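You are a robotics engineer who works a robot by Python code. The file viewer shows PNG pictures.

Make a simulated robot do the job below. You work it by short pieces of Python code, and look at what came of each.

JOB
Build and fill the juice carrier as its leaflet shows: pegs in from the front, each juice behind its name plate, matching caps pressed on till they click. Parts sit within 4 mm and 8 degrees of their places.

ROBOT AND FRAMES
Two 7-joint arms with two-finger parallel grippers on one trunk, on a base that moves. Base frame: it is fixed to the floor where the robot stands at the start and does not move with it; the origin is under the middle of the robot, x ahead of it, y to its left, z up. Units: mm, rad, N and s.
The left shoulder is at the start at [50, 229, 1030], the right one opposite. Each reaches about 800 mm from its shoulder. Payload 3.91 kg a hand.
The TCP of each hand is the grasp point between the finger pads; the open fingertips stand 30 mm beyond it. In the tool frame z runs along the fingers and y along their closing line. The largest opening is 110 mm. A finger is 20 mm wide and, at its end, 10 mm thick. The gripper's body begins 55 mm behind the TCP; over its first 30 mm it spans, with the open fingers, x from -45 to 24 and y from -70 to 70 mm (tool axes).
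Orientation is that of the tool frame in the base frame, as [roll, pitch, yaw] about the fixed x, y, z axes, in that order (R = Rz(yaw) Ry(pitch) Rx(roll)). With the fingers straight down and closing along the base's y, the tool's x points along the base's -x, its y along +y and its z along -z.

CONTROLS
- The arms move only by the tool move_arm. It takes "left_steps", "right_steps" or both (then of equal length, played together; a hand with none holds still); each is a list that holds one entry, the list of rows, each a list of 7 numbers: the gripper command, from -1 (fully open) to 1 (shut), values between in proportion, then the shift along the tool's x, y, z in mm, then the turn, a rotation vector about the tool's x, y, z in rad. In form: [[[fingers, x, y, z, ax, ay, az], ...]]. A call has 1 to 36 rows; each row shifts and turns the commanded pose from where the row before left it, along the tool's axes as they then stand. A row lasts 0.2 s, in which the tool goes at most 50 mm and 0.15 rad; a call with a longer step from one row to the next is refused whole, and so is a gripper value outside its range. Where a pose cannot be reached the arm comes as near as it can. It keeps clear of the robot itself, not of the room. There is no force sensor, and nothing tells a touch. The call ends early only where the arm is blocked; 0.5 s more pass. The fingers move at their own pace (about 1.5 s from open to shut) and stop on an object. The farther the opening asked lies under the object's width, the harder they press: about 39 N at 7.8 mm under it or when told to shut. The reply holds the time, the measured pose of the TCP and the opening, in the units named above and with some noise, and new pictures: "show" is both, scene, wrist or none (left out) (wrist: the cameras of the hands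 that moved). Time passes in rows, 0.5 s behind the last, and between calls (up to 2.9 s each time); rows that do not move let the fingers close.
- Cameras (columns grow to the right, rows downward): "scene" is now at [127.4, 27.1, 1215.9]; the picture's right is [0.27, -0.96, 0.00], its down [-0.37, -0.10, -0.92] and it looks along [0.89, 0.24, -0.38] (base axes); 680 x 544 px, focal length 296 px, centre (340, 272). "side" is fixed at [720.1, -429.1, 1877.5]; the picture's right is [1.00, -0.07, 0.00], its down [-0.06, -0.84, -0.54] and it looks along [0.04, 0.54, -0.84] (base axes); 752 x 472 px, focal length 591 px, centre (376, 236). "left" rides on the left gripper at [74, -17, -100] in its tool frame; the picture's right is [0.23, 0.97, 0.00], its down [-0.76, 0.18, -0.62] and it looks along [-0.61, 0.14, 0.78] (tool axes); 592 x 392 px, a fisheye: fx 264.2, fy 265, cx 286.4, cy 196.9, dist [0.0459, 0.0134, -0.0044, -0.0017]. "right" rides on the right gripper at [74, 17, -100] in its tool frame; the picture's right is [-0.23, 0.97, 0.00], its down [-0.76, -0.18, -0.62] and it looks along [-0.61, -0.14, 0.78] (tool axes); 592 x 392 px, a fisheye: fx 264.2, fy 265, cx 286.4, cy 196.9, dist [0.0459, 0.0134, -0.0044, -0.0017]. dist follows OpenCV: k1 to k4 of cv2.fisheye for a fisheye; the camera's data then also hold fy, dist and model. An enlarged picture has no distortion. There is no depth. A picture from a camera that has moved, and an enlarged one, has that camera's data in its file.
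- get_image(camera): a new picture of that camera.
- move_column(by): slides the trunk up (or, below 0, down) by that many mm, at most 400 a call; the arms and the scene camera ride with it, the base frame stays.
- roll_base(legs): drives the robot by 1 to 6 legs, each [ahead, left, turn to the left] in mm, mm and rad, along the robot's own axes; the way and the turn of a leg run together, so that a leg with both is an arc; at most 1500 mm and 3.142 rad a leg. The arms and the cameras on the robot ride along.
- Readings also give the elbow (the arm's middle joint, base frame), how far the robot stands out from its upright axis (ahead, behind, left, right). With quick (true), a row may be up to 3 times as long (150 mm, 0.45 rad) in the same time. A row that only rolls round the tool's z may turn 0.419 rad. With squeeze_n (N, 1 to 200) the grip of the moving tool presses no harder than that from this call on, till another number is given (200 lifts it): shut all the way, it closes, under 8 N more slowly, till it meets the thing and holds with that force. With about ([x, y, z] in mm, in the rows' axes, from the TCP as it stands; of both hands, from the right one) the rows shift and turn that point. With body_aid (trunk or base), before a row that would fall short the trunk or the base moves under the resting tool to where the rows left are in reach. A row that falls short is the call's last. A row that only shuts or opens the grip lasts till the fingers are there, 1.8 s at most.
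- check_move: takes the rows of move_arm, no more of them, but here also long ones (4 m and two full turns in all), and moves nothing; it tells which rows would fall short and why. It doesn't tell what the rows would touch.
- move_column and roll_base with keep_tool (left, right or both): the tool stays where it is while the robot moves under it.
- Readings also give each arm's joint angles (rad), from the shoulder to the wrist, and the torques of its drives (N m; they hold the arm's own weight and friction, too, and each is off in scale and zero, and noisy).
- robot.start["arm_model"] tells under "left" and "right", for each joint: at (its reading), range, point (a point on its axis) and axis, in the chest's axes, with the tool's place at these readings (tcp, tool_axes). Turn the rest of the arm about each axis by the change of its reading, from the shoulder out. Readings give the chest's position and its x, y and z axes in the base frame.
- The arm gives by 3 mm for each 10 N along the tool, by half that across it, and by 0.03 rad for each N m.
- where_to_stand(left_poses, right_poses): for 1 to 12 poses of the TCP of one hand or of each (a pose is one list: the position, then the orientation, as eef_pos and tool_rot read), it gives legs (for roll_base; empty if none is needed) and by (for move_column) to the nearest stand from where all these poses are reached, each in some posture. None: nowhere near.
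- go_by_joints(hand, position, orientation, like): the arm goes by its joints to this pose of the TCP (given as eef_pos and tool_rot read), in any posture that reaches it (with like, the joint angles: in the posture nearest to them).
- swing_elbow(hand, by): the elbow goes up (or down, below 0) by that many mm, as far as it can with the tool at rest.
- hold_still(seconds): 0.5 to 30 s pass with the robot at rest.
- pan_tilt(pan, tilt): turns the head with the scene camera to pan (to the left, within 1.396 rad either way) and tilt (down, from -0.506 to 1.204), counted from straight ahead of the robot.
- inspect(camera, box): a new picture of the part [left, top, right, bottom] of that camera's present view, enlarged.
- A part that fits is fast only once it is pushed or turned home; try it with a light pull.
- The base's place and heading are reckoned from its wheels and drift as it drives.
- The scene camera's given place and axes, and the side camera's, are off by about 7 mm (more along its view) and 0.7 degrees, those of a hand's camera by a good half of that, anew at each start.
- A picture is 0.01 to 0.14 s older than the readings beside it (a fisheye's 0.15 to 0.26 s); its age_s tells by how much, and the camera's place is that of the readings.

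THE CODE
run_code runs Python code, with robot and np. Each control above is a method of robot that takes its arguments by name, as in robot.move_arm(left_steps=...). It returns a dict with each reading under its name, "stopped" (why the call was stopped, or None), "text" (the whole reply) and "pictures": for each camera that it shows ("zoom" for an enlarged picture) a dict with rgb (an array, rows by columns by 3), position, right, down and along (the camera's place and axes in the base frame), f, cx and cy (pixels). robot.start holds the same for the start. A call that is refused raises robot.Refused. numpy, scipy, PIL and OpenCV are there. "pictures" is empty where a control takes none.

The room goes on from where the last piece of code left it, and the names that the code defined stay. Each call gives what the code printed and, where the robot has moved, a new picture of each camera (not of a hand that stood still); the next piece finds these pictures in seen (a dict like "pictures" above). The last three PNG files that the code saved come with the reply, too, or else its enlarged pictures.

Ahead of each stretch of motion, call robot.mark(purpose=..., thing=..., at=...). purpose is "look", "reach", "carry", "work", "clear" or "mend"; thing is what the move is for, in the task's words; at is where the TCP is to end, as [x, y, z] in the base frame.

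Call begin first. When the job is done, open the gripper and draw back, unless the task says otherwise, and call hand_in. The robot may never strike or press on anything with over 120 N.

Request:
begin()

```text
The code runs in /workdir/runs/start0.
clock: 0.0
left_eef_pos: [367.6, 195.8, 1174.3]
left_tool_rot: [-3.141, 0.0, -3.141]
left_gripper_width: 110.1
left_joint angles: [-0.346, 2.56, 0.951, 1.555, -0.634, 1.81, -2.379]
left_joint torques: [5.52, 3.2, 3.13, -3.98, 0.03, -0.02, 0.0]
left_elbow: [154.5, 385.2, 1277.9]
right_eef_pos: [370.0, -190.8, 1160.3]
right_tool_rot: [-3.141, 0.0, -3.141]
right_gripper_width: 109.9
right_joint angles: [2.382, 0.698, -1.609, 1.597, -0.894, 2.011, -2.098]
right_joint torques: [7.47, -2.47, 4.27, -1.81, 0.08, -0.1, -0.1]
right_elbow: [225.1, -411.8, 1213.2]
trunk travel left (down, up): [-250.0, 253.0]
robot x, y, heading: [-0.1, 3.2, -0.002]
stands out: [417.0, 295.0, 460.0, 476.0]
chest position: [0.7, -1.1, 1030.3]
chest axes: [[1.0, 0.0, 0.0], [0.0, 1.0, 0.0], [0.0, 0.0, 1.0]]
head pan, tilt: [0.269, 0.394]
at 0 s; pictures: scene, right, left, side
```

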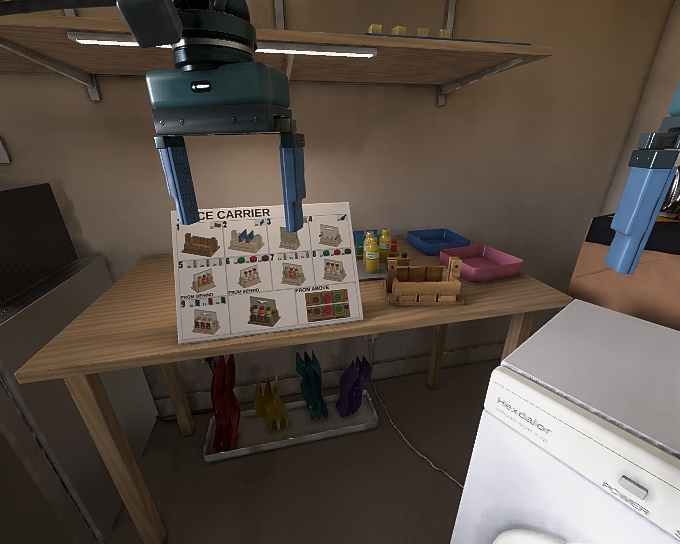

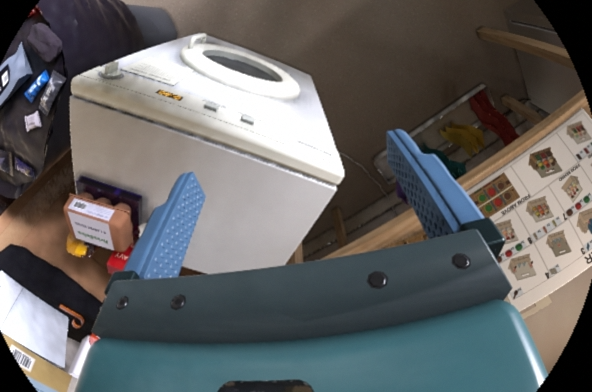

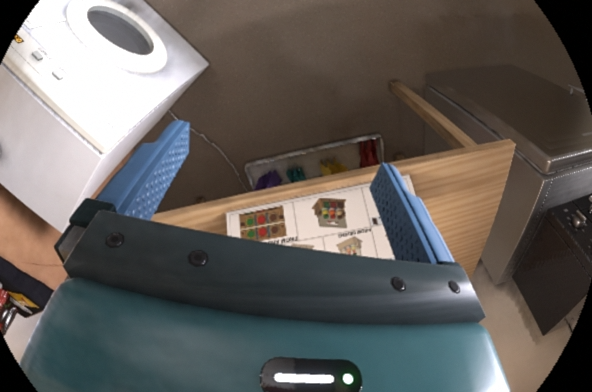

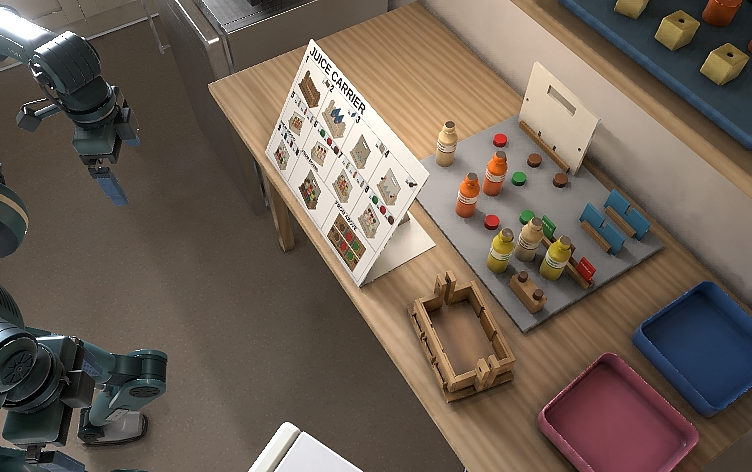

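```python
import json
from PIL import Image
print(robot.start.keys())
print(robot.start['text'])
print(robot.start['arm_model'])
def sv(r,name,key='zoom'):
    Image.fromarray(r['pictures'][key]['rgb']).save(name)
    return r['pictures'][key]
r=robot.inspect(camera='scene',box=[165,195,375,350]); z1=sv(r,'a.png'); print(z1['rgb'].shape,{k:v for k,v in z1.items() if k!='rgb'})
r=robot.inspect(camera='side',box=[400,40,680,340]); z2=sv(r,'b.png')
r=robot.inspect(camera='side',box=[390,250,540,420]); z3=sv(r,'c.png')
```

```text
dict_keys(['stopped', 'text', 'clock', 'left_eef_pos', 'left_tool_rot', 'left_gripper_width', 'left_joint angles', 'left_joint torques', 'left_elbow', 'right_eef_pos', 'right_tool_rot', 'right_gripper_width', 'right_joint angles', 'right_joint torques', 'right_elbow', 'trunk travel left (down, up)', 'robot x, y, heading', 'stands out', 'chest position', 'chest axes', 'head pan, tilt', 'pictures', 'arm_model'])
clock: 0.0
left_eef_pos: [367.6, 195.8, 1174.3]
left_tool_rot: [-3.141, 0.0, -3.141]
left_gripper_width: 110.1
left_joint angles: [-0.346, 2.56, 0.951, 1.555, -0.634, 1.81, -2.379]
left_joint torques: [5.52, 3.2, 3.13, -3.98, 0.03, -0.02, 0.0]
left_elbow: [154.5, 385.2, 1277.9]
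right_eef_pos: [370.0, -190.8, 1160.3]
right_tool_rot: [-3.141, 0.0, -3.141]
right_gripper_width: 109.9
right_joint angles: [2.382, 0.698, -1.609, 1.597, -0.894, 2.011, -2.098]
right_joint torques: [7.47, -2.47, 4.27, -1.81, 0.08, -0.1, -0.1]
right_elbow: [225.1, -411.8, 1213.2]
trunk travel left (down, up): [-250.0, 253.0]
robot x, y, heading: [-0.1, 3.2, -0.002]
stands out: [417.0, 295.0, 460.0, 476.0]
chest position: [0.7, -1.1, 1030.3]
chest axes: [[1.0, 0.0, 0.0], [0.0, 1.0, 0.0], [0.0, 0.0, 1.0]]
head pan, tilt: [0.269, 0.394]
{'left': {'at': [-0.34505, 2.56005, 0.95068, 1.55509, -0.63443, 1.80956, -2.37888], 'range': [[-1.15192, 2.96706], [-0.40143, 2.56563], [-2.56563, 2.56563], [0.03491, 2.51327], [-2.86234, 2.86234], [-2.00713, 2.00713], [-3.00197, 3.00197]], 'point': [[50.0, 164.6, 0.0], [50.0, 229.0, 0.0], [76.3, 280.1, 73.1], [151.6, 385.7, 248.2], [224.5, 332.5, 286.6], [367.8, 195.5, 334.8], [367.8, 195.5, 279.8]], 'axis': [[0.0, -1.0, 0.0], [0.941, 0.0, -0.3383], [-0.2827, -0.5494, -0.7863], [0.6578, 0.4856, -0.5758], [-0.7025, 0.6712, -0.2365], [0.6908, 0.723, 0.0001], [-0.0001, -0.0001, 1.0]], 'slides': [False, False, False, False, False, False, False], 'tcp': [367.8, 195.6, 144.8], 'tool_axes': [[-1.0, -0.0001, -0.0001], [-0.0001, 1.0, 0.0001], [0.0001, 0.0001, -1.0]]}, 'right': {'at': [2.3829, 0.69796, -1.6085, 1.59698, -0.89326, 2.00992, -2.09789], 'range': [[-1.15192, 2.96706], [-0.40143, 2.56563], [-2.56563, 2.56563], [0.03491, 2.51327], [-2.86234, 2.86234], [-2.00713, 2.00713], [-3.00197, 3.00197]], 'point': [[50.0, -164.6, 0.0], [50.0, -229.0, 0.0], [99.0, -288.8, 51.7], [222.8, -412.9, 181.2], [277.3, -350.3, 233.3], [370.1, -190.7, 320.1], [370.2, -190.7, 265.1]], 'axis': [[0.0, -1.0, 0.0], [0.7257, 0.0, -0.688], [0.5271, -0.6427, 0.556], [-0.7085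, 0.0288, 0.7051], [0.4552, 0.7821, 0.4255], [-0.8643, 0.503, 0.0001], [0.0001, 0.0003, -1.0]], 'slides': [False, False, False, False, False, False, False], 'tcp': [370.2, -190.7, 130.1], 'tool_axes': [[-1.0, 0.0001, -0.0001], [0.0001, 1.0, 0.0003], [0.0001, 0.0003, -1.0]]}}
(544, 680, 3) {'position': array([ 127.4,   27.1, 1215.9]), 'right': array([ 0.2653, -0.9642,  0.    ]), 'down': array([-0.371 , -0.1021, -0.923 ]), 'along': array([ 0.8899,  0.2449, -0.3848]), 'f': 957.1, 'cx': 566.7, 'cy': 270.4, 'age_s': 0.029}
at 0 s; pictures: a.png, b.png, c.png
```

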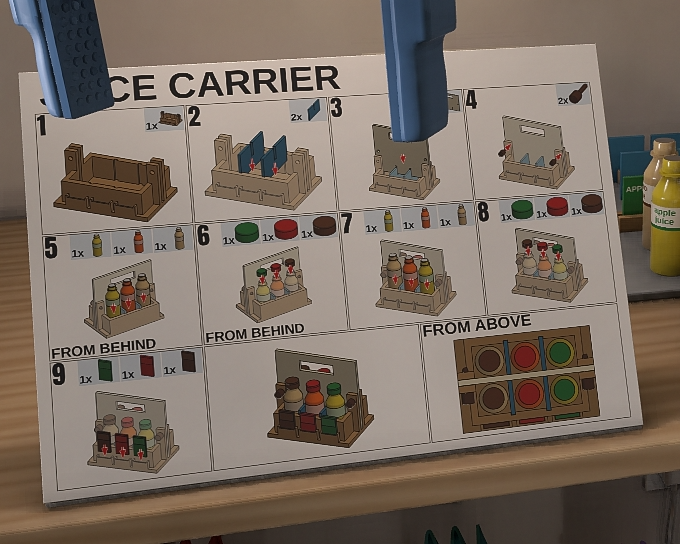

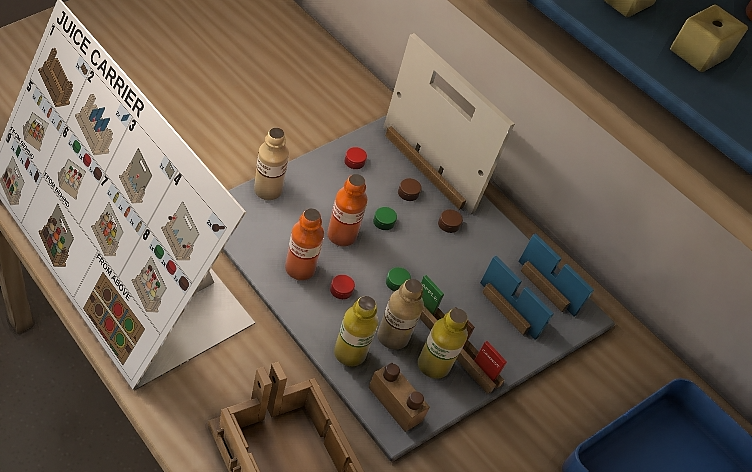

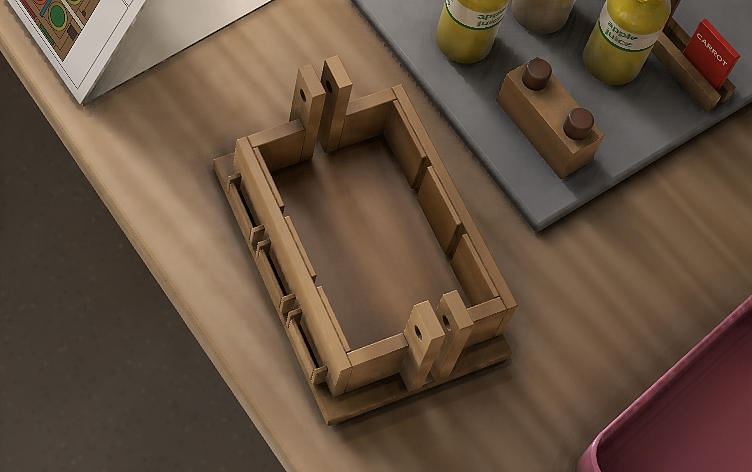

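```python
def zs(cam,box,name):
    r=robot.inspect(camera=cam,box=box); z=sv(r,name); return z
z=zs('scene',[172,220,272,300],'a.png')
z=zs('scene',[260,210,360,290],'b.png')
z=zs('scene',[175,275,275,345],'c.png')
```

```text
at 0 s; pictures: a.png, b.png, c.png
```

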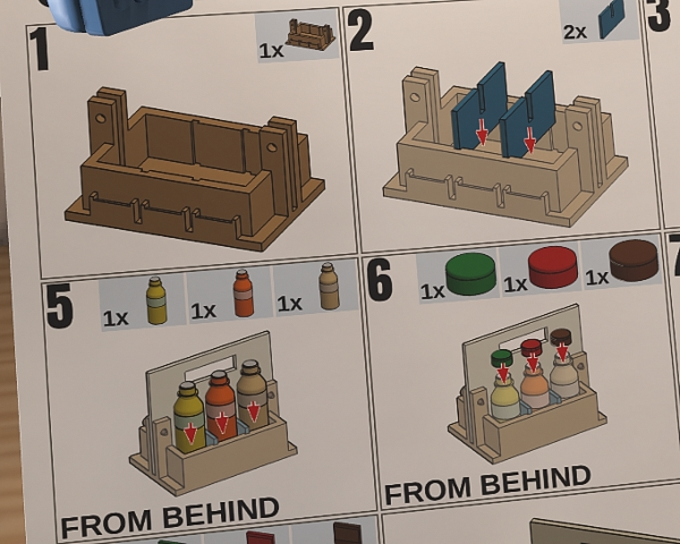

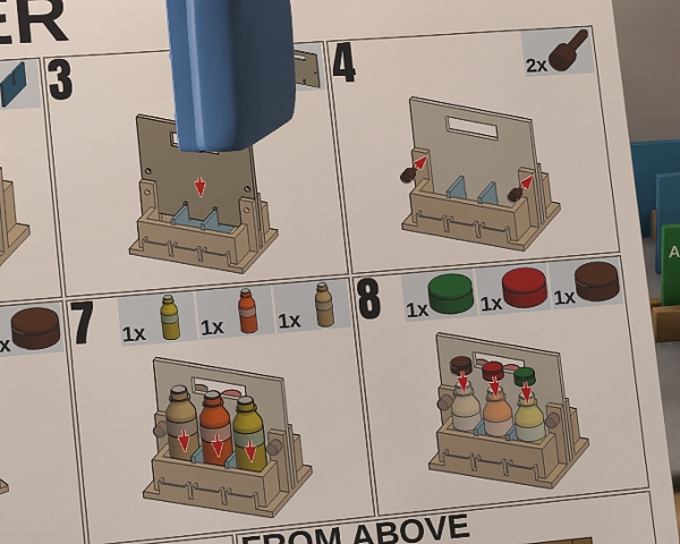

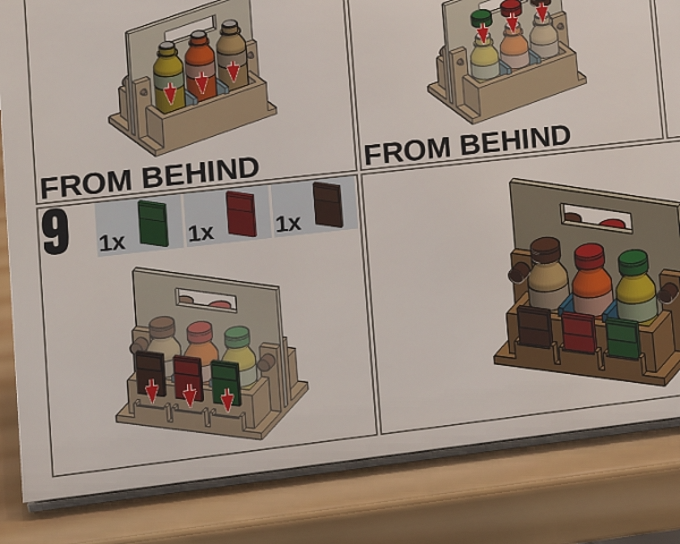

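```python
z=zs('scene',[240,280,360,335],'a.png')
z=zs('scene',[350,215,480,320],'b.png')
z=zs('side',[480,170,650,320],'c.png')
```

```text
at 0 s; pictures: a.png, b.png, c.png
```

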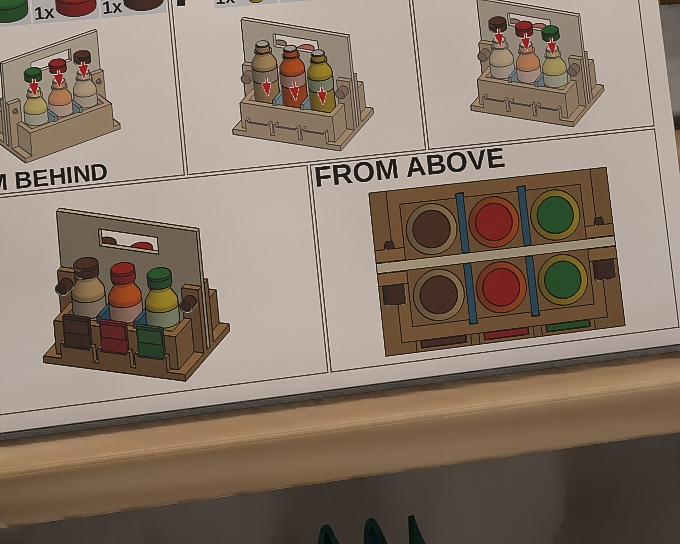

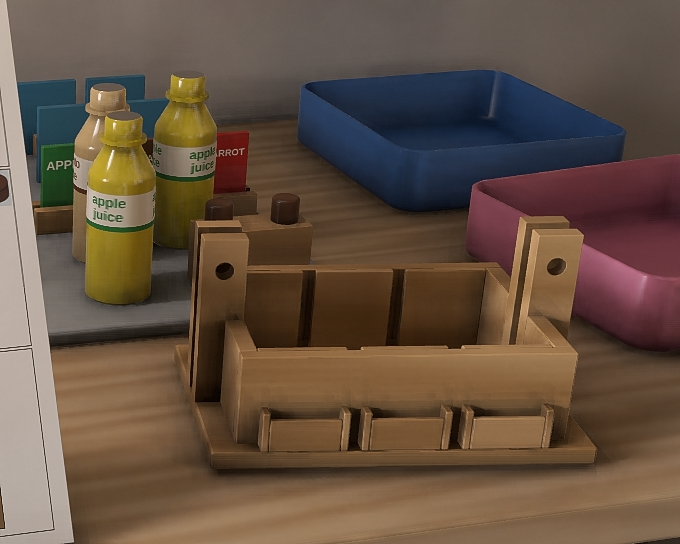

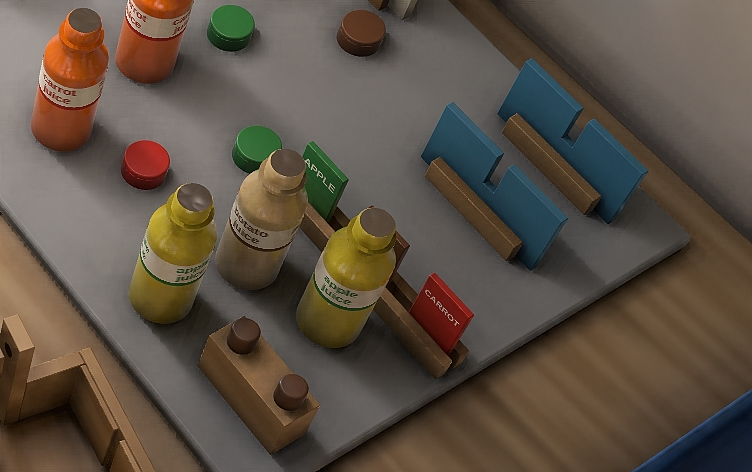

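```python
import cv2
from scipy.spatial.transform import Rotation as Rot
np.set_printoptions(precision=3,suppress=True,linewidth=150)
def ray(c,u,v):
    if c.get('model') and 'fish' in str(c.get('model')):
        K=np.array([[c['f'],0,c['cx']],[0,c.get('fy',c['f']),c['cy']],[0,0,1.]])
        p=cv2.fisheye.undistortPoints(np.array([[[u,v]]],float),K,np.array(c['dist'],float))[0,0]
    else:
        p=[(u-c['cx'])/c['f'],(v-c['cy'])/c.get('fy',c['f'])]
    d=np.array(c['right'])*p[0]+np.array(c['down'])*p[1]+np.array(c['along'])
    return np.array(c['position'],float),d/np.linalg.norm(d)
def onz(c,u,v,z):
    o,d=ray(c,u,v); return o+d*(z-o[2])/d[2]
def tri(*obs):
    A=np.zeros((3,3));b=np.zeros(3);rs=[]
    for c,u,v in obs:
        o,d=ray(c,u,v);M=np.eye(3)-np.outer(d,d);A+=M;b+=M@o;rs.append((o,M))
    p=np.linalg.solve(A,b)
    return p,[round(float(np.linalg.norm(M@(p-o))),1) for o,M in rs]
def proj(c,P):
    P=np.atleast_2d(P)-np.array(c['position']);q=np.stack([P@np.array(c['right']),P@np.array(c['down']),P@np.array(c['along'])],1)
    if c.get('model') and 'fish' in str(c.get('model')):
        r=np.hypot(q[:,0],q[:,1]);th=np.arctan2(r,q[:,2]);k=c['dist']
        td=th*(1+k[0]*th**2+k[1]*th**4+k[2]*th**6+k[3]*th**8);s=td/np.maximum(r,1e-9)
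        return np.stack([c['cx']+c['f']*q[:,0]*s,c['cy']+c.get('fy',c['f'])*q[:,1]*s],1)
    return np.stack([c['cx']+c['f']*q[:,0]/q[:,2],c['cy']+c.get('fy',c['f'])*q[:,1]/q[:,2]],1)
S0=zs('scene',[378,250,470,320],'a.png')
D0=zs('side',[395,262,535,410],'b.png')
print({k:v for k,v in S0.items() if k!='rgb'},S0['rgb'].shape)
print({k:v for k,v in D0.items() if k!='rgb'},D0['rgb'].shape)
print({k:v for k,v in robot.start['pictures']['left'].items() if k!='rgb'})
```

```text
{'position': array([ 127.4,   27.1, 1215.9]), 'right': array([ 0.265, -0.964,  0.   ]), 'down': array([-0.371, -0.102, -0.923]), 'along': array([ 0.89 ,  0.245, -0.385]), 'f': 2184.7, 'cx': -280.9, 'cy': 175.9, 'age_s': 0.029} (544, 680, 3)
{'position': array([ 720.1, -429.1, 1877.5]), 'right': array([ 0.997, -0.073,  0.   ]), 'down': array([-0.061, -0.837, -0.544]), 'along': array([ 0.04 ,  0.542, -0.839]), 'f': 1885.1, 'cx': 92.2, 'cy': -82.9, 'age_s': 0.033} (472, 752, 3)
{'position': array([ 293.9,  180.1, 1276.8]), 'right': array([-0.228,  0.974,  0.001]), 'down': array([0.761, 0.178, 0.624]), 'along': array([ 0.607,  0.142, -0.781]), 'f': 264.2, 'cx': 286.4, 'cy': 196.9, 'fy': 265.0, 'dist': array([ 0.046,  0.013, -0.004, -0.002]), 'model': 'fisheye', 'age_s': 0.204}
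at 0 s; pictures: a.png, b.png
```

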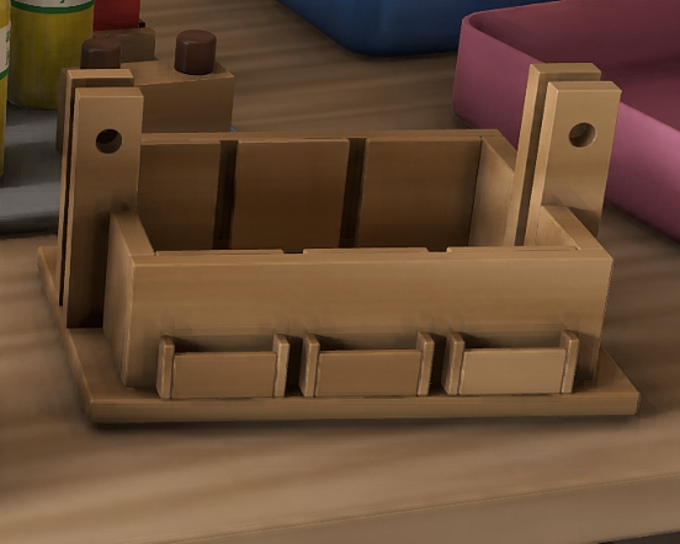

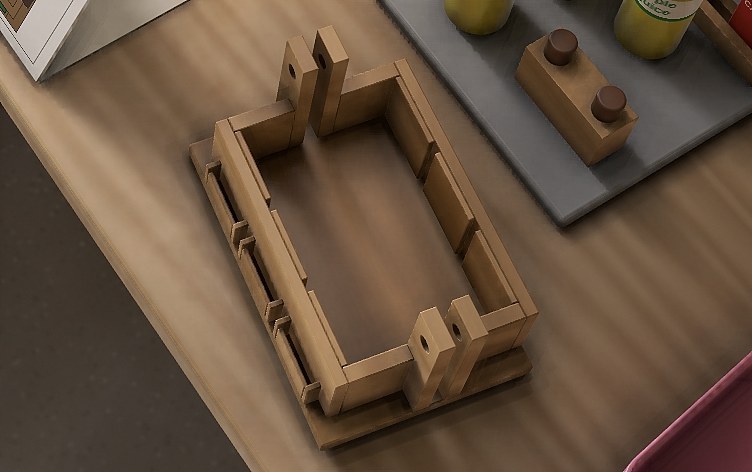

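```python
F={'base FL top':((91,402),(189,146)),
'base FR top':((639,392),(320,444)),
'wall FL top':((133,264),(215,122)),
'wall FR top':((612,257),(333,387)),
'wall BR top':((498,130),(538,313)),
'hole L':((109,140),(292,71)),
'hole R':((582,135),(424,344)),
'postL front top FL':((75,95),(286,41)),
'postR front top FR':((621,89),(434,344)),
'peg R top':((196,36),(610,98)),
'peg L top':((101,43),(562,41)),
}
for k,(a,b) in F.items():
    print(k,*tri((S0,*a),(D0,*b)))
```

```text
base FL top [816.528  76.037 843.689] [5.8, 5.8]
base FR top [ 871.309 -111.037  845.797] [6.5, 6.5]
wall FL top [828.519  66.267 893.166] [5.6, 5.6]
wall FR top [875.405 -95.382 894.431] [6.7, 6.7]
wall BR top [992.948 -62.783 894.294] [6.0, 6.0]
hole L [873.013  81.421 920.966] [5.3, 5.3]
hole R [922.172 -85.071 921.377] [6.3, 6.3]
postL front top FL [869.562  93.399 937.695] [6.4, 6.4]
postR front top FR [922.71  -94.068 940.835] [4.6, 4.6]
peg R top [1058.865   61.409  900.699] [5.7, 5.7]
peg L top [1038.723  100.813  900.61 ] [5.6, 5.6]
at 0 s; pictures: none, as the robot has not moved
```

```python
SC=robot.start['pictures']['scene']; SD=robot.start['pictures']['side']
print('table FL corner',tri((SC,15,374),(SD,209,85)))
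print('table FL corner side only',onz(SD,209,85,837), onz(SC,15,374,837))
for p in [(466,471),(360,288),(417,2)]: print('table side',p,onz(SD,*p,837))
for p in [(573,299),(362,322)]: print('table scene',p,onz(SC,*p,837))
print('washer corner',tri((SC,497,366),(SD,286,423)))
print('washer via left/right',tri((SC,497,366),(robot.start['pictures']['left'],209,66),(robot.start['pictures']['right'],311,76)))
print('washer 2',tri((SC,574,298),(robot.start['pictures']['left'],103,154),(robot.start['pictures']['right'],343,177)))
for n,p in dict(matF=(525,332),matR=(664,245),matL=(418,160),matB=(519,113)).items(): print(n,onz(SD,*p,842))
print('leaflet',tri((SC,362,319),(SD,360,286)),tri((SC,349,202),(SD,429,176)),tri((SC,171,211),(SD,311,39)))
print('leaflet foot',onz(SD,436,245,838))
z=zs('side',[0,250,330,472],'a.png')
z=zs('scene',[340,0,600,130],'b.png')
z=zs('side',[500,0,752,160],'c.png')
```

```text
table FL corner (array([384.065, 725.252, 832.492]), [3.1, 3.1])
table FL corner side only [383.554 724.56  837.   ] [380.719 711.191 837.   ]
table side (466, 471) [ 884.894 -233.588  837.   ]
table side (360, 288) [728.58  122.782 837.   ]
table side (417, 2) [ 941.774 1018.913  837.   ]
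table scene (573, 299) [ 987.711 -396.489  837.   ]
table scene (362, 322) [720.621 136.282 837.   ]
washer corner (array([ 591.805, -133.415,  866.736]), [7.9, 7.9])
washer via left/right (array([386.244, -43.806, 960.507]), [55.7, 144.1, 118.4])
washer 2 (array([ 510.407, -123.072,  996.731]), [64.9, 73.7, 29.3])
matF [1033.868    3.924  842.   ]
matR [1360.991  174.41   842.   ]
matL [879.337 438.505 842.   ]
matB [1138.733  567.319  842.   ]
leaflet (array([729.579, 133.561, 836.624]), [5.4, 5.4]) (array([ 855.957,  200.303, 1090.153]), [4.9, 4.9]) (array([ 660.913,  562.961, 1089.164]), [0.8, 0.8])
leaflet foot [891.68 211.18 838.  ]
at 0 s; pictures: a.png, b.png, c.png
```

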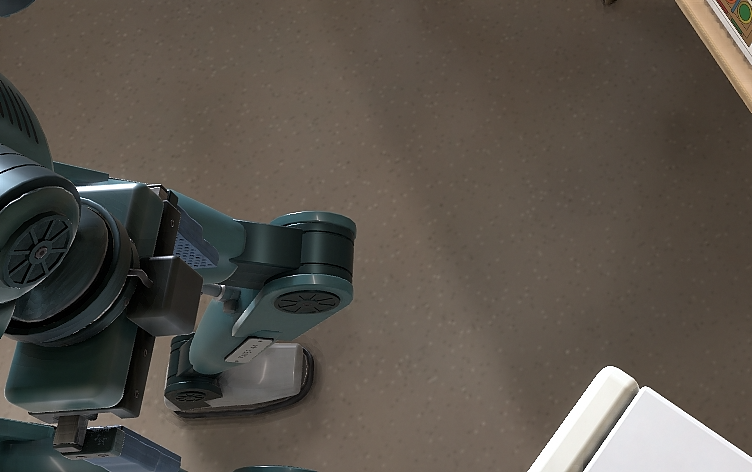

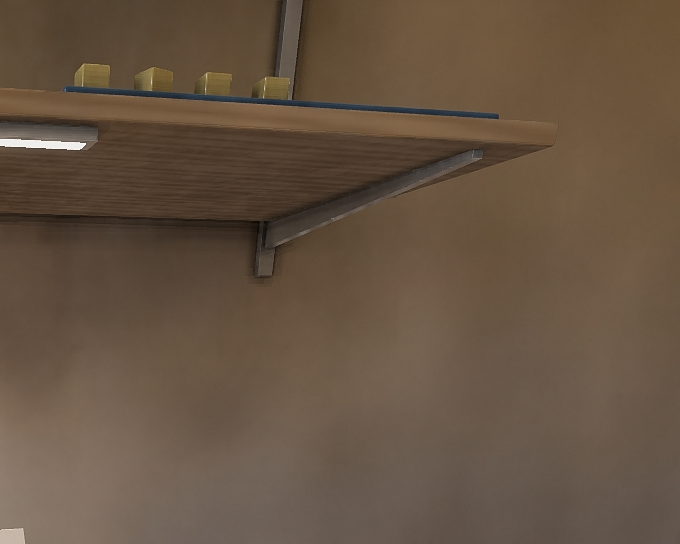

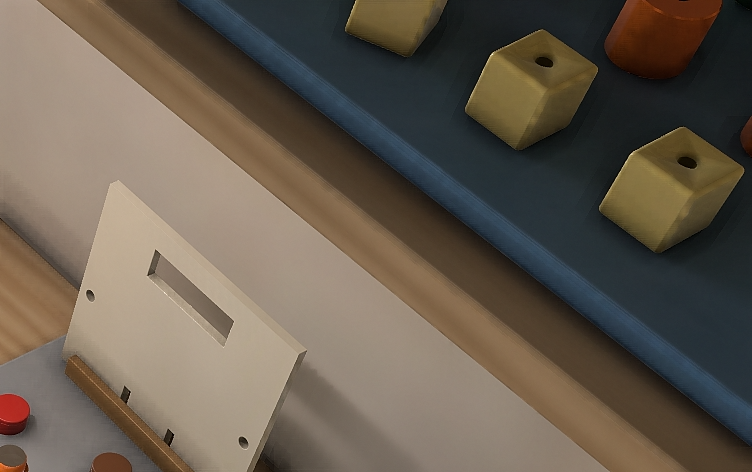

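```python
import time
TH=np.radians(27.6)
RT=Rot.from_euler('z',TH).as_matrix()
def T(p): return np.round(RT.T@np.array(p,float),1)
def B(p): return RT@np.array(p,float)
LC=robot.start['pictures']['left']; RC=robot.start['pictures']['right']
for p in [(497,366),(574,298),(680,330),(680,470),(491,372)]: print('washer sc',p,onz(SC,*p,860),T(onz(SC,*p,860)))
for p in [(286,423),(249,470),(361,471)]: print('washer sd',p,onz(SD,*p,860),T(onz(SD,*p,860)))
for p in [(343,177),(72,80),(288,265)]: print('washer R',p,onz(RC,*p,860),T(onz(RC,*p,860)))
print('foot',onz(SD,135,422,30),onz(SD,80,440,30),onz(SD,140,410,30),'knee',onz(SD,160,370,480))
print('table FR',T(onz(SC,573,299,837)))
# shelf front edge: intersect scene ray with plane of side edge line
o1,d1=ray(SD,512,0);o2,d2=ray(SD,752,186);n=np.cross(d1,d2)
for p in [(552,47),(340,35),(100,18)]:
    o,d=ray(SC,*p);t=(o1-o)@n/(d@n);print('shelf',o+t*d,T(o+t*d))
print('oven',T(onz(SD,222,40,850)),T(onz(SD,170,0,850)))
M1=zs('side',[425,105,585,235],'a.png')
M2=zs('side',[475,180,665,320],'b.png')
M3=zs('scene',[350,222,420,282],'c.png')
```

```text
washer sc (497, 366) [ 606.348 -130.136  860.   ] [ 477.1 -396.2  860. ]
washer sc (574, 298) [ 942.548 -375.67   860.   ] [ 661.2 -769.6  860. ]
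washer sc (680, 330) [ 833.193 -528.953  860.   ] [ 493.3 -854.8  860. ]
washer sc (680, 470) [ 463.251 -303.774  860.   ] [ 269.8 -483.8  860. ]
washer sc (491, 372) [ 586.881 -116.975  860.   ] [ 465.9 -375.6  860. ]
washer sd (286, 423) [ 587.713 -138.864  860.   ] [ 456.5 -395.3  860. ]
washer sd (249, 470) [ 528.216 -210.588  860.   ] [ 370.5 -431.3  860. ]
washer sd (361, 471) [ 710.46  -225.442  860.   ] [ 525.2 -528.9  860. ]
washer R (343, 177) [ 585.073 -132.192  860.   ] [ 457.2 -388.2  860. ]
washer R (72, 80) [ 266.873 -550.796  860.   ] [ -18.7 -611.8  860. ]
washer R (288, 265) [ 818.958 -290.582  860.   ] [ 591.1 -636.9  860. ]
foot [ 13.834 134.965  30.   ] [-145.076   92.198   30.   ] [ 23.924 171.473  30.   ] knee [228.363 121.221 480.   ]
table FR [ 691.6 -809.   837. ]
shelf [1152.783 -250.509 1455.023] [ 905.5 -756.1 1455. ]
shelf [ 887.239  236.208 1443.223] [ 895.7 -201.7 1443.2]
shelf [ 666.311  632.302 1437.427] [ 883.4  251.6 1437.4]
oven [768.9 589.4 850. ] [714.3 822.6 850. ]
at 0 s; pictures: a.png, b.png, c.png
```

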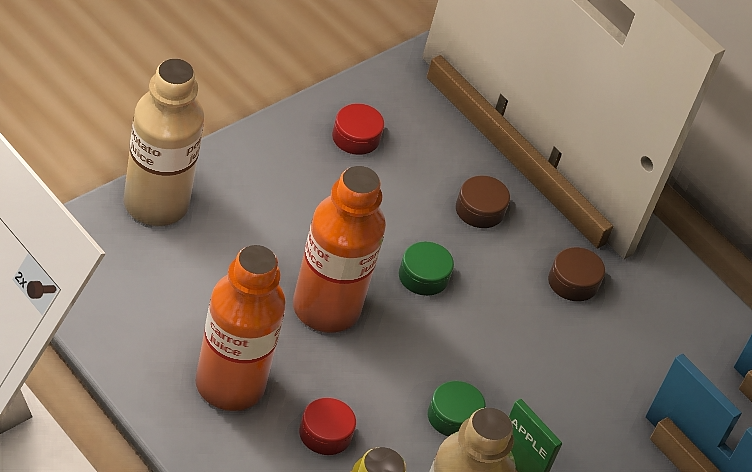

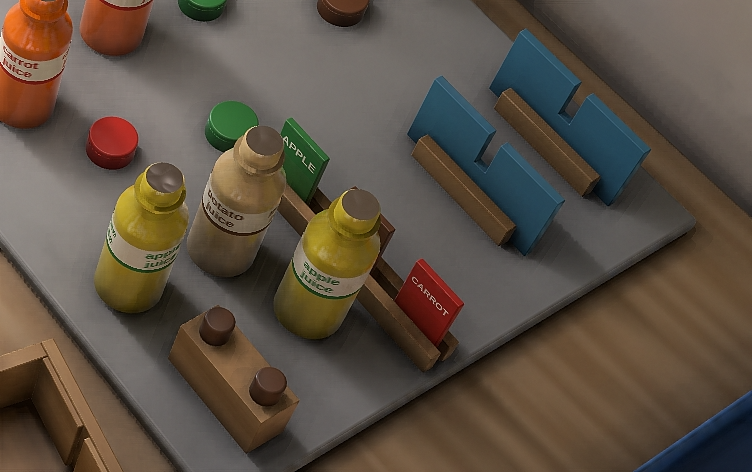

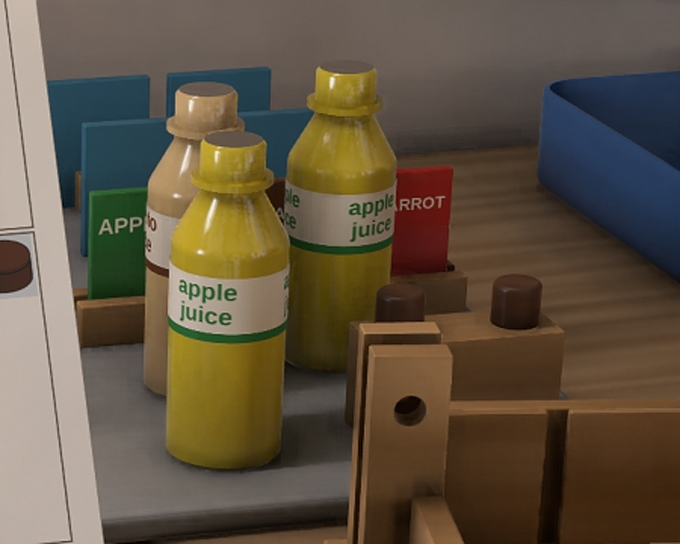

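```python
for n,a,b in [('apple1',(234,138),(164,178)),('potato1',(206,89),(265,140)),('apple2',(346,67),(360,205)),('carrotplate TR',(453,167),(463,304)),('apple plate TL',(89,191),(284,120)),('div1 TL',(82,123),(438,78)),('div2 TR',(271,68),(646,153)),('pegR',(517,281),(269,381)),('pegL',(401,289),(218,321))]:
    p,e=tri((M3,*a),(M2,*b));print(n,p,T(p),e)
for n,p in dict(potato2=(176,71),carrot1=(361,180),carrot2=(258,259),potato1=(491,424)).items(): print(n,T(onz(M1,*p,955)))
for n,p in dict(red1=(358,122),brown1=(483,195),brown2=(577,268),green1=(426,262),green2=(457,402),red2=(328,420)).items(): print(n,T(onz(M1,*p,855)))
print('board bottom R',T(onz(M1,626,256,843)),'rail',T(onz(M1,436,58,857)),T(onz(M1,607,229,857)))
for z_ in (990,1000,1010,1020): print(z_,T(onz(SD,535,62,z_)),T(onz(SD,599,118,z_)),T(onz(M1,718,54,z_)))
for n,p in dict(d1L=(440,77),d1R=(562,202),d2L=(524,30),d2R=(648,151)).items(): print(n,T(onz(M2,*p,897)))
print('div bottom',T(onz(M2,523,253,843)),T(onz(M2,608,204,843)))
for n,p in dict(aL=(286,119),aR=(327,160),cL=(421,260),cR=(462,304)).items(): print(n,T(onz(M2,*p,895)))
for k,(a,b) in F.items(): print(k,T(tri((S0,*a),(D0,*b))[0]))
print('pink',[T(onz(SD,*p,885)) for p in [(607,352),(538,417),(699,437)]],'blue',[T(onz(SD,*p,885)) for p in [(708,281),(633,337),(700,414)]])
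```

```text
apple1 [1007.316  158.318  960.897] [ 966.  -326.4  960.9] [5.0, 5.0]
potato1 [1068.307  178.928  961.042] [1029.6 -336.4  961. ] [4.8, 4.8]
apple2 [1110.671  133.12   961.519] [1046.  -396.6  961.5] [5.4, 5.4]
carrotplate TR [1174.804   96.018  907.867] [1085.6 -459.2  907.9] [4.7, 4.7]
apple plate TL [1103.02   228.111  907.816] [1083.2 -308.9  907.8] [5.5, 5.5]
div1 TL [1203.487  253.025  905.998] [1183.8 -333.3  906. ] [5.4, 5.4]
div2 TR [1310.24   189.249  907.683] [1248.8 -439.3  907.7] [5.4, 5.4]
pegR [1058.612   61.122  900.871] [ 966.5 -436.3  900.9] [6.1, 6.1]
pegL [1038.206  100.267  901.073] [ 966.5 -392.1  901.1] [6.0, 6.0]
potato2 [1035.2  -49.3  955. ]
carrot1 [1075.  -171.8  955. ]
carrot2 [ 991.7 -186.8  955. ]
potato1 [1028.9 -338.6  955. ]
red1 [1172.4  -74.   855. ]
brown1 [1200.7 -162.5  855. ]
brown2 [1211.6 -237.   855. ]
green1 [1136.9 -185.2  855. ]
green2 [1086.1 -275.5  855. ]
red2 [1014.6 -246.2  855. ]
board bottom R [1252.6 -240.1  843. ] rail [1248.5  -58.1  857. ] [1246.1 -224.5  857. ]
990 [1282.1  -20.7  990. ] [1283.7 -220.9  990. ] [1280.3 -225.   990. ]
1000 [1272.6  -28.5 1000. ] [1274.2 -226.4 1000. ] [1270.9 -230.5 1000. ]
1010 [1263.1  -36.3 1010. ] [1264.6 -232.  1010. ] [1261.4 -236.  1010. ]
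1020 [1253.7  -44.1 1020. ] [1255.1 -237.6 1020. ] [1251.9 -241.6 1020. ]
d1L [1187.8 -335.1  897. ]
d1R [1185.8 -440.   897. ]
d2L [1256.9 -335.6  897. ]
d2R [1255.1 -440.7  897. ]
div bottom [1180.4 -439.2  843. ] [1250.  -440.9  843. ]
aL [1089.  -308.9  895. ]
aR [1090.2 -344.5  895. ]
cL [1090.1 -425.6  895. ]
cR [1089.8 -459.6  895. ]
base FL top [ 758.8 -310.9  843.7]
base FR top [ 720.7 -502.1  845.8]
wall FL top [ 764.9 -325.1  893.2]
wall FR top [ 731.6 -490.1  894.4]
wall BR top [ 850.9 -515.7  894.3]
hole L [ 811.4 -332.3  921. ]
hole R [ 777.8 -502.6  921.4]
postL front top FL [ 813.9 -320.1  937.7]
postR front top FR [ 774.1 -510.9  940.8]
peg R top [ 966.8 -436.1  900.7]
peg L top [ 967.2 -391.9  900.6]
pink [array([ 997.3, -591.8,  885. ]), array([ 818.2, -615.8,  885. ]), array([1021.3, -780. ,  885. ])] blue [array([1262.2, -587.6,  885. ]), array([1057.3, -595.4,  885. ]), array([1052. , -754.8,  885. ])]
at 0 s; pictures: none, as the robot has not moved
```

```python
def Rdown(yawT,tilt=0,tiltdir=0):
    # fingers down; yawT: 0 = start orientation (camera toward robot) in table axes; tilt: fingers lean toward table azimuth tiltdir
    R0=np.diag([-1.,1,-1])
    ax=np.array([np.sin(np.radians(tiltdir)),-np.cos(np.radians(tiltdir)),0])
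    return RT@Rot.from_rotvec(ax*np.radians(tilt)).as_matrix()@Rot.from_euler('z',yawT,degrees=True).as_matrix()@R0
def pose(pT,R): return [float(x) for x in B(pT)]+[float(x) for x in Rot.from_matrix(R).as_euler('xyz')]
print(Rdown(0,30)[:,2],RT.T@Rdown(0,30)[:,2])
for nm,kw in dict(div=dict(right_poses=[pose([1252,-387,915],Rdown(90))]),div2=dict(right_poses=[pose([1252,-387,915],Rdown(-90))]),board=dict(right_poses=[pose([1256,-140,1020],Rdown(90))]),boardL=dict(left_poses=[pose([1256,-140,1020],Rdown(90))]),car=dict(right_poses=[pose([800,-424,1020],Rdown(90))]),near=dict(right_poses=[pose([1100,-424,920],Rdown(90))])).items():
    r=robot.where_to_stand(**kw); print(nm,r['text'])
    if r.get('legs'):
        print([ (T([l[0],l[1],0]),np.degrees(l[2])-27.6) for l in r['legs']])
```

```text
[ 0.443  0.232 -0.866] [ 0.5    0.    -0.866]
div legs: None
by: None
div2 legs: None
by: None
board legs: None
by: None
boardL legs: None
by: None
car legs: [[375.0, 225.0, 0.0]]
by: 100.0
[(array([436.6,  25.7,   0. ]), np.float64(-27.6))]
near legs: [[450.0, 300.0, 0.0], [0.0, 0.0, 0.524]]
by: 100.0
[(array([537.8,  57.4,   0. ]), np.float64(-27.6)), (array([0., 0., 0.]), np.float64(2.4229884648551376))]
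at 0 s; pictures: scene, side
```

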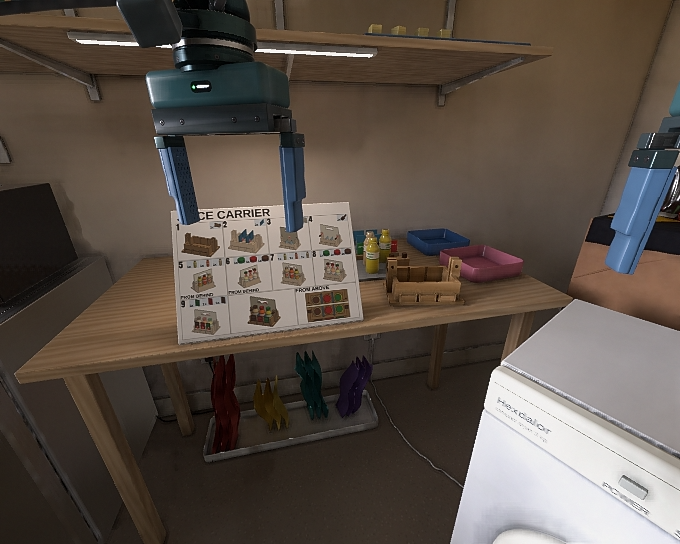

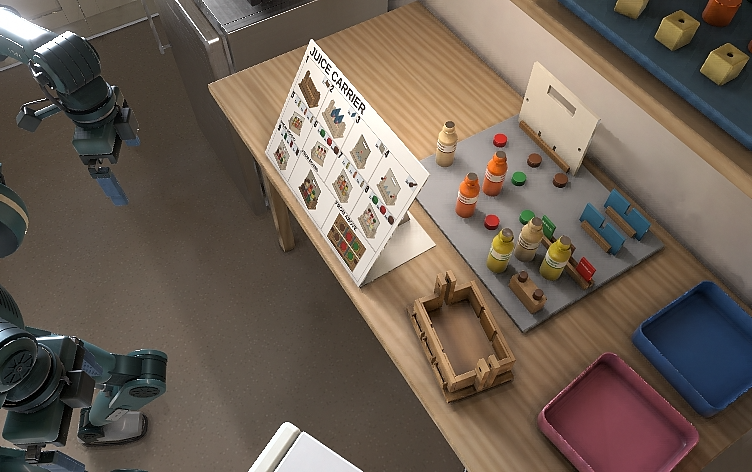

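```python
from scipy.optimize import least_squares
AM=robot.start['arm_model']
def fk(hand,q):
    m=AM[hand];R=np.eye(3);t=np.zeros(3);pts=[]
    for i in range(7):
        p=np.array(m['point'][i]);a=np.array(m['axis'][i]);a=a/np.linalg.norm(a)
        pts.append(R@p+t)
        Ri=Rot.from_rotvec(a*(q[i]-m['at'][i])).as_matrix()
        t=R@(p-Ri@p)+t;R=R@Ri
    return R@np.array(m['tcp'])+t,R@np.array(m['tool_axes']).T,np.array(pts)
for h in ('left','right'):
    p,R,pts=fk(h,AM[h]['at']);print(np.linalg.norm(pts[3]-pts[1]),np.linalg.norm(pts[5]-pts[3]))
    print(max(np.linalg.norm(fk(h,[0,0,0,e,0,0,0])[2][5]-fk(h,[0,0,0,e,0,0,0])[2][1]) for e in np.linspace(.035,1,30)),[round(np.linalg.norm(fk(h,[0,0,0,e,0,0,0])[2][5]-fk(h,[0,0,0,e,0,0,0])[2][1])) for e in (.035,.2,.4,.6,1,1.5,2,2.5)])
def q(nm,**kw):
    t=time.time();r=robot.where_to_stand(**kw)
    if r.get('legs') is None: print(nm,None,round(time.time()-t,1));return
    x=np.zeros(2);a=0
    for l in r['legs']:
        x=x+np.array([[np.cos(a),-np.sin(a)],[np.sin(a),np.cos(a)]])@l[:2];a+=l[2]
    print(nm,r['legs'],'T',T([*x,0]),'head',round(np.degrees(a)-27.6,1),'by',r['by'],round(time.time()-t,1))
for u in (1130,1160,1184,1220):
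    q(f'R u{u}',right_poses=[pose([u,-387,915],Rdown(90))])
for u in (1130,1160,1184,1220,1256):
    q(f'R board u{u}',right_poses=[pose([u,-140,1020],Rdown(90))])
    q(f'L board u{u}',left_poses=[pose([u,-140,1020],Rdown(90))])
for tl in (20,40,60):
    q(f'R div tilt{tl}',right_poses=[pose([1252,-387,915],Rdown(90,tl,-90))])
```

```text
310.6134092404898 300.69592614466865
611.311350837739 [611, 611, 606, 595, 555, 474, 363, 231]
310.66459405603337 300.60495671229376
611.2752852267872 [611, 611, 606, 595, 555, 474, 363, 231]
R u1130 [[450.0, 300.0, 0.0], [0.0, 0.0, 0.524]] T [537.8  57.4   0. ] head 2.4 by 0.0 0.3
R u1160 None 0.3
R u1184 None 0.3
R u1220 None 0.3
R board u1130 [[375.0, 300.0, 0.0], [0.0, 0.0, 1.047]] T [471.3  92.1   0. ] head 32.4 by 200.0 0.3
L board u1130 [[375.0, 225.0, 0.0], [0.0, 0.0, -1.047]] T [436.6  25.7   0. ] head -87.6 by 100.0 0.4
R board u1160 [[375.0, 300.0, 0.0], [0.0, 0.0, 1.571]] T [471.3  92.1   0. ] head 62.4 by 200.0 0.3
L board u1160 [[375.0, 300.0, 0.0], [0.0, 0.0, -1.047]] T [471.3  92.1   0. ] head -87.6 by 200.0 0.4
R board u1184 [[375.0, 300.0, 0.0], [0.0, 0.0, 1.571]] T [471.3  92.1   0. ] head 62.4 by 200.0 0.4
L board u1184 [[375.0, 300.0, 0.0], [0.0, 0.0, -1.047]] T [471.3  92.1   0. ] head -87.6 by 200.0 0.5
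R board u1220 [[375.0, 300.0, 0.0], [0.0, 0.0, 1.571]] T [471.3  92.1   0. ] head 62.4 by 200.0 0.3
L board u1220 [[375.0, 300.0, 0.0], [0.0, 0.0, -1.047]] T [471.3  92.1   0. ] head -87.6 by 200.0 0.4
R board u1256 None 0.4
L board u1256 None 0.5
R div tilt20 None 0.3
R div tilt40 None 0.4
R div tilt60 None 0.4
at 0 s; pictures: scene, side
```

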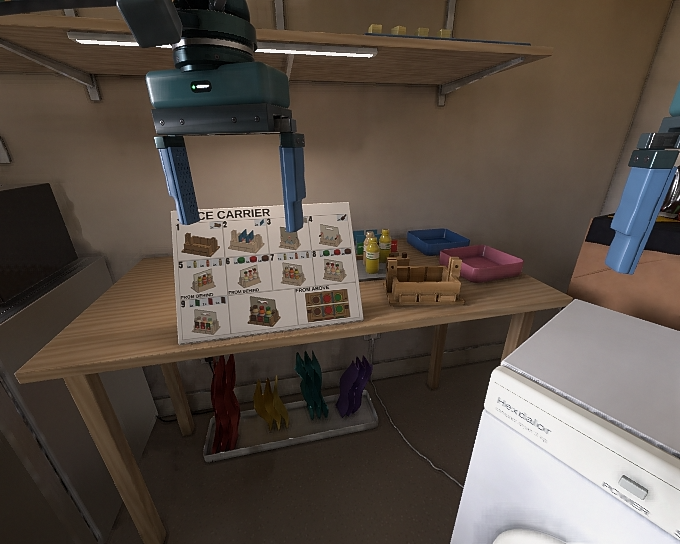

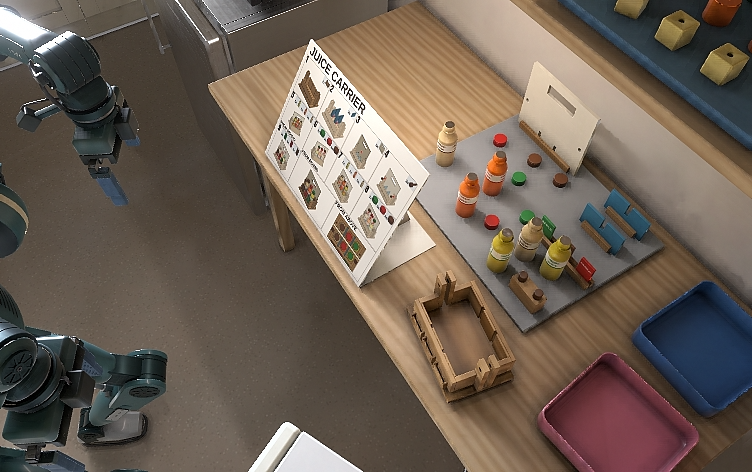

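```python
ST=dict(robot.start)
def upd(r):
    for k,v in r.items():
        if k not in('pictures','text'): ST[k]=v
    return r
robot.mark(purpose='reach',thing='first divider: raise the trunk to reach over the leaflet',at=[368,196,1374])
r=upd(robot.move_column(by=200));print(r['text'])
z=zs('side',[0,230,330,472],'a.png')
z=zs('side',[0,0,260,220],'b.png')
```

```text
clock: 3.0
left_eef_pos: [368.4, 195.8, 1374.7]
left_tool_rot: [-3.141, 0.0, -3.141]
left_gripper_width: 110.1
left_joint angles: [-0.346, 2.56, 0.951, 1.55, -0.634, 1.813, -2.381]
left_joint torques: [5.83, 3.81, 3.24, -4.15, 0.06, 0.11, -0.05]
left_elbow: [151.7, 383.7, 1476.5]
right_eef_pos: [369.9, -191.3, 1360.2]
right_tool_rot: [-3.141, 0.0, -3.141]
right_gripper_width: 109.9
right_joint angles: [2.384, 0.696, -1.607, 1.593, -0.892, 2.014, -2.098]
right_joint torques: [7.97, -2.99, 4.27, -2.45, 0.09, -0.02, -0.14]
right_elbow: [221.9, -413.2, 1408.2]
trunk travel left (down, up): [-450.0, 53.0]
robot x, y, heading: [-0.1, 3.2, -0.002]
stands out: [417.0, 295.0, 460.0, 476.0]
chest position: [0.2, 0.5, 1227.8]
chest axes: [[1.0, 0.0, -0.0001], [0.0, 1.0, 0.0], [0.0001, 0.0, 1.0]]
head pan, tilt: [0.269, 0.394]
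at 3 s; pictures: scene, right, left, side, a.png, b.png
```

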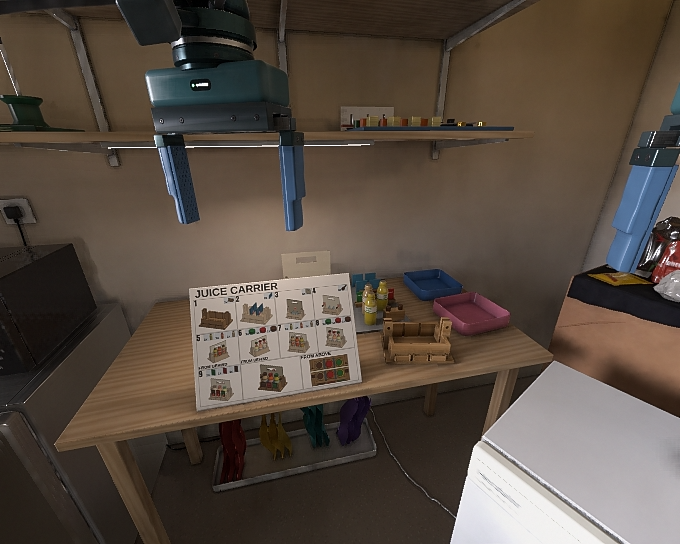

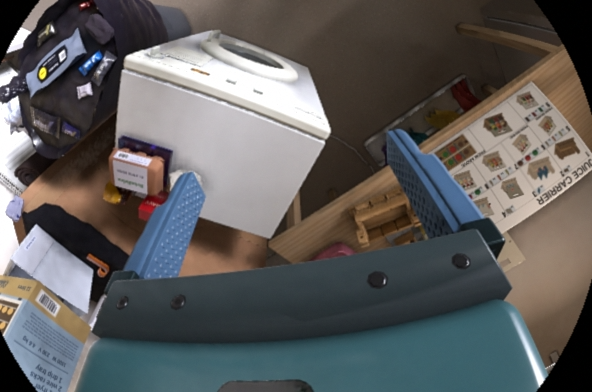

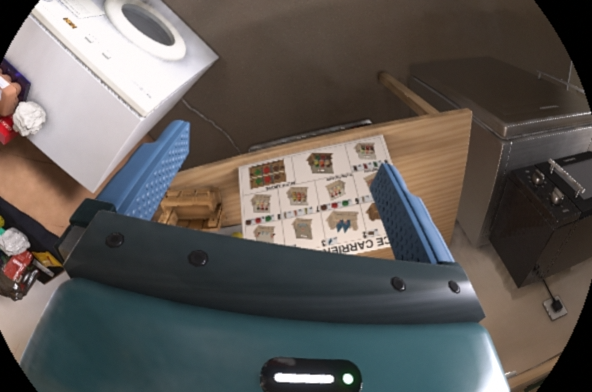

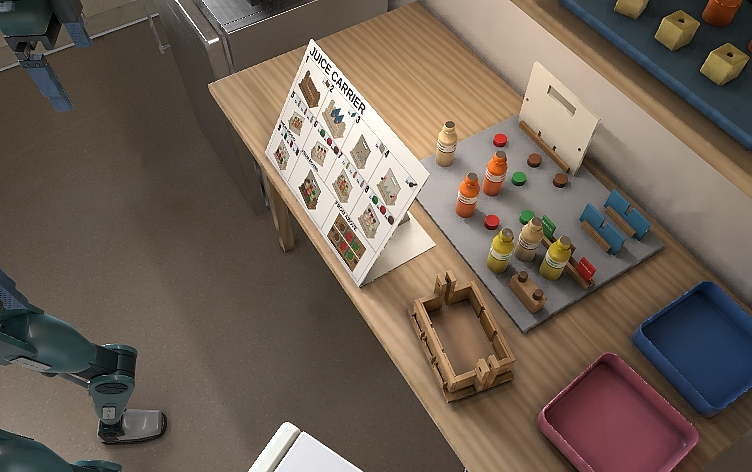

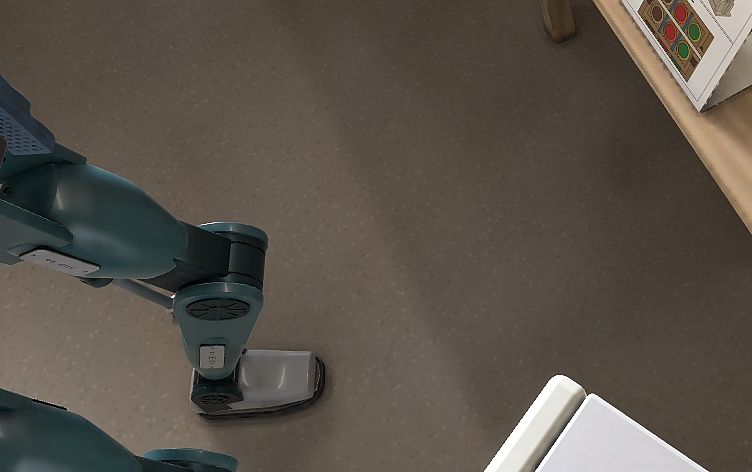

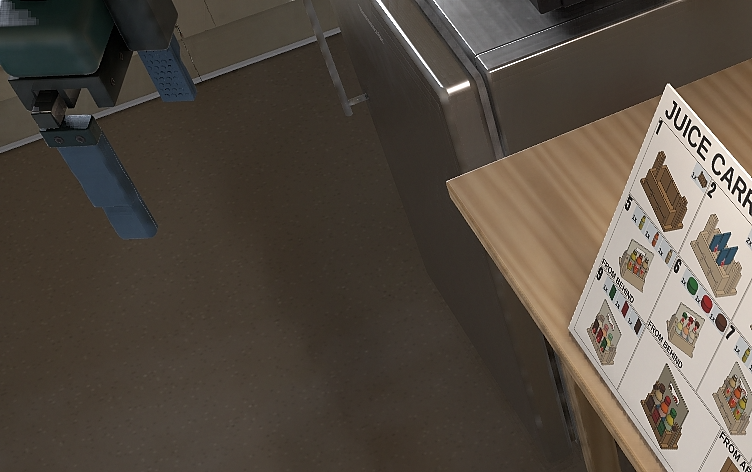

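```python
SC1=seen['scene'];print({k:v for k,v in SC1.items() if k!='rgb'})
zl=zs('side',[0,230,330,472],'a.png')
for z_ in (350,400,450,500,550):
    print(z_,'L inner',onz(zl,217,308,z_),'L outer',onz(zl,234,236,z_),'R inner',onz(zl,192,462,z_))
for n,a,b in [('shelf R corner',(552,47),(531,133)),('light R',(376,55),(368,145)),('light L',(76,42),(108,147)),('washer corner',(497,366),(478,442)),('washer back',(574,298),(554,361)),('table FR',(573,299),(553,354))]:
    p,e=tri((SC,*a),(SC1,*b));print(n,T(p),e)
print(T(tri((SC1,283,253),(SD,535,62))[0]),T(tri((SC1,330,250),(SD,599,118))[0]))
z=zs('scene',[270,235,400,339],'b.png');SB=z
z=zs('scene',[175,262,375,422],'c.png')
```

```text
{'position': array([ 127.6,   27.1, 1414.2]), 'right': array([ 0.265, -0.964,  0.   ]), 'down': array([-0.371, -0.102, -0.923]), 'along': array([ 0.89 ,  0.245, -0.385]), 'f': 295.6, 'cx': 340.0, 'cy': 272.0, 'age_s': 0.044}
350 L inner [ 60.413 132.077 350.   ] L outer [ 66.652 234.997 350.   ] R inner [ 62.696 -66.795 350.   ]
400 L inner [ 82.007 113.707 400.   ] L outer [ 88.041 213.259 400.   ] R inner [ 84.215 -78.654 400.   ]
450 L inner [103.6    95.338 450.   ] L outer [109.431 191.521 450.   ] R inner [105.734 -90.513 450.   ]
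500 L inner [125.194  76.969 500.   ] L outer [130.82  169.783 500.   ] R inner [ 127.253 -102.373  500.   ]
550 L inner [146.788  58.6   550.   ] L outer [152.21  148.045 550.   ] R inner [ 148.772 -114.232  550.   ]
shelf R corner [ 906.4 -754.4 1454.9] [1.8, 1.8]
light R [ 940.9 -293.5 1423. ] [5.9, 5.9]
light L [ 964.4  334.8 1417.8] [2.4, 2.4]
washer corner [ 489.  -409.   847.7] [0.3, 0.3]
washer back [ 655.7 -764.7  862.9] [1.6, 1.6]
table FR [ 731.7 -861.2  811. ] [1.5, 1.5]
[1243.   -51.4 1035. ] [1248.1 -239.7 1032. ]
at 3 s; pictures: a.png, b.png, c.png
```

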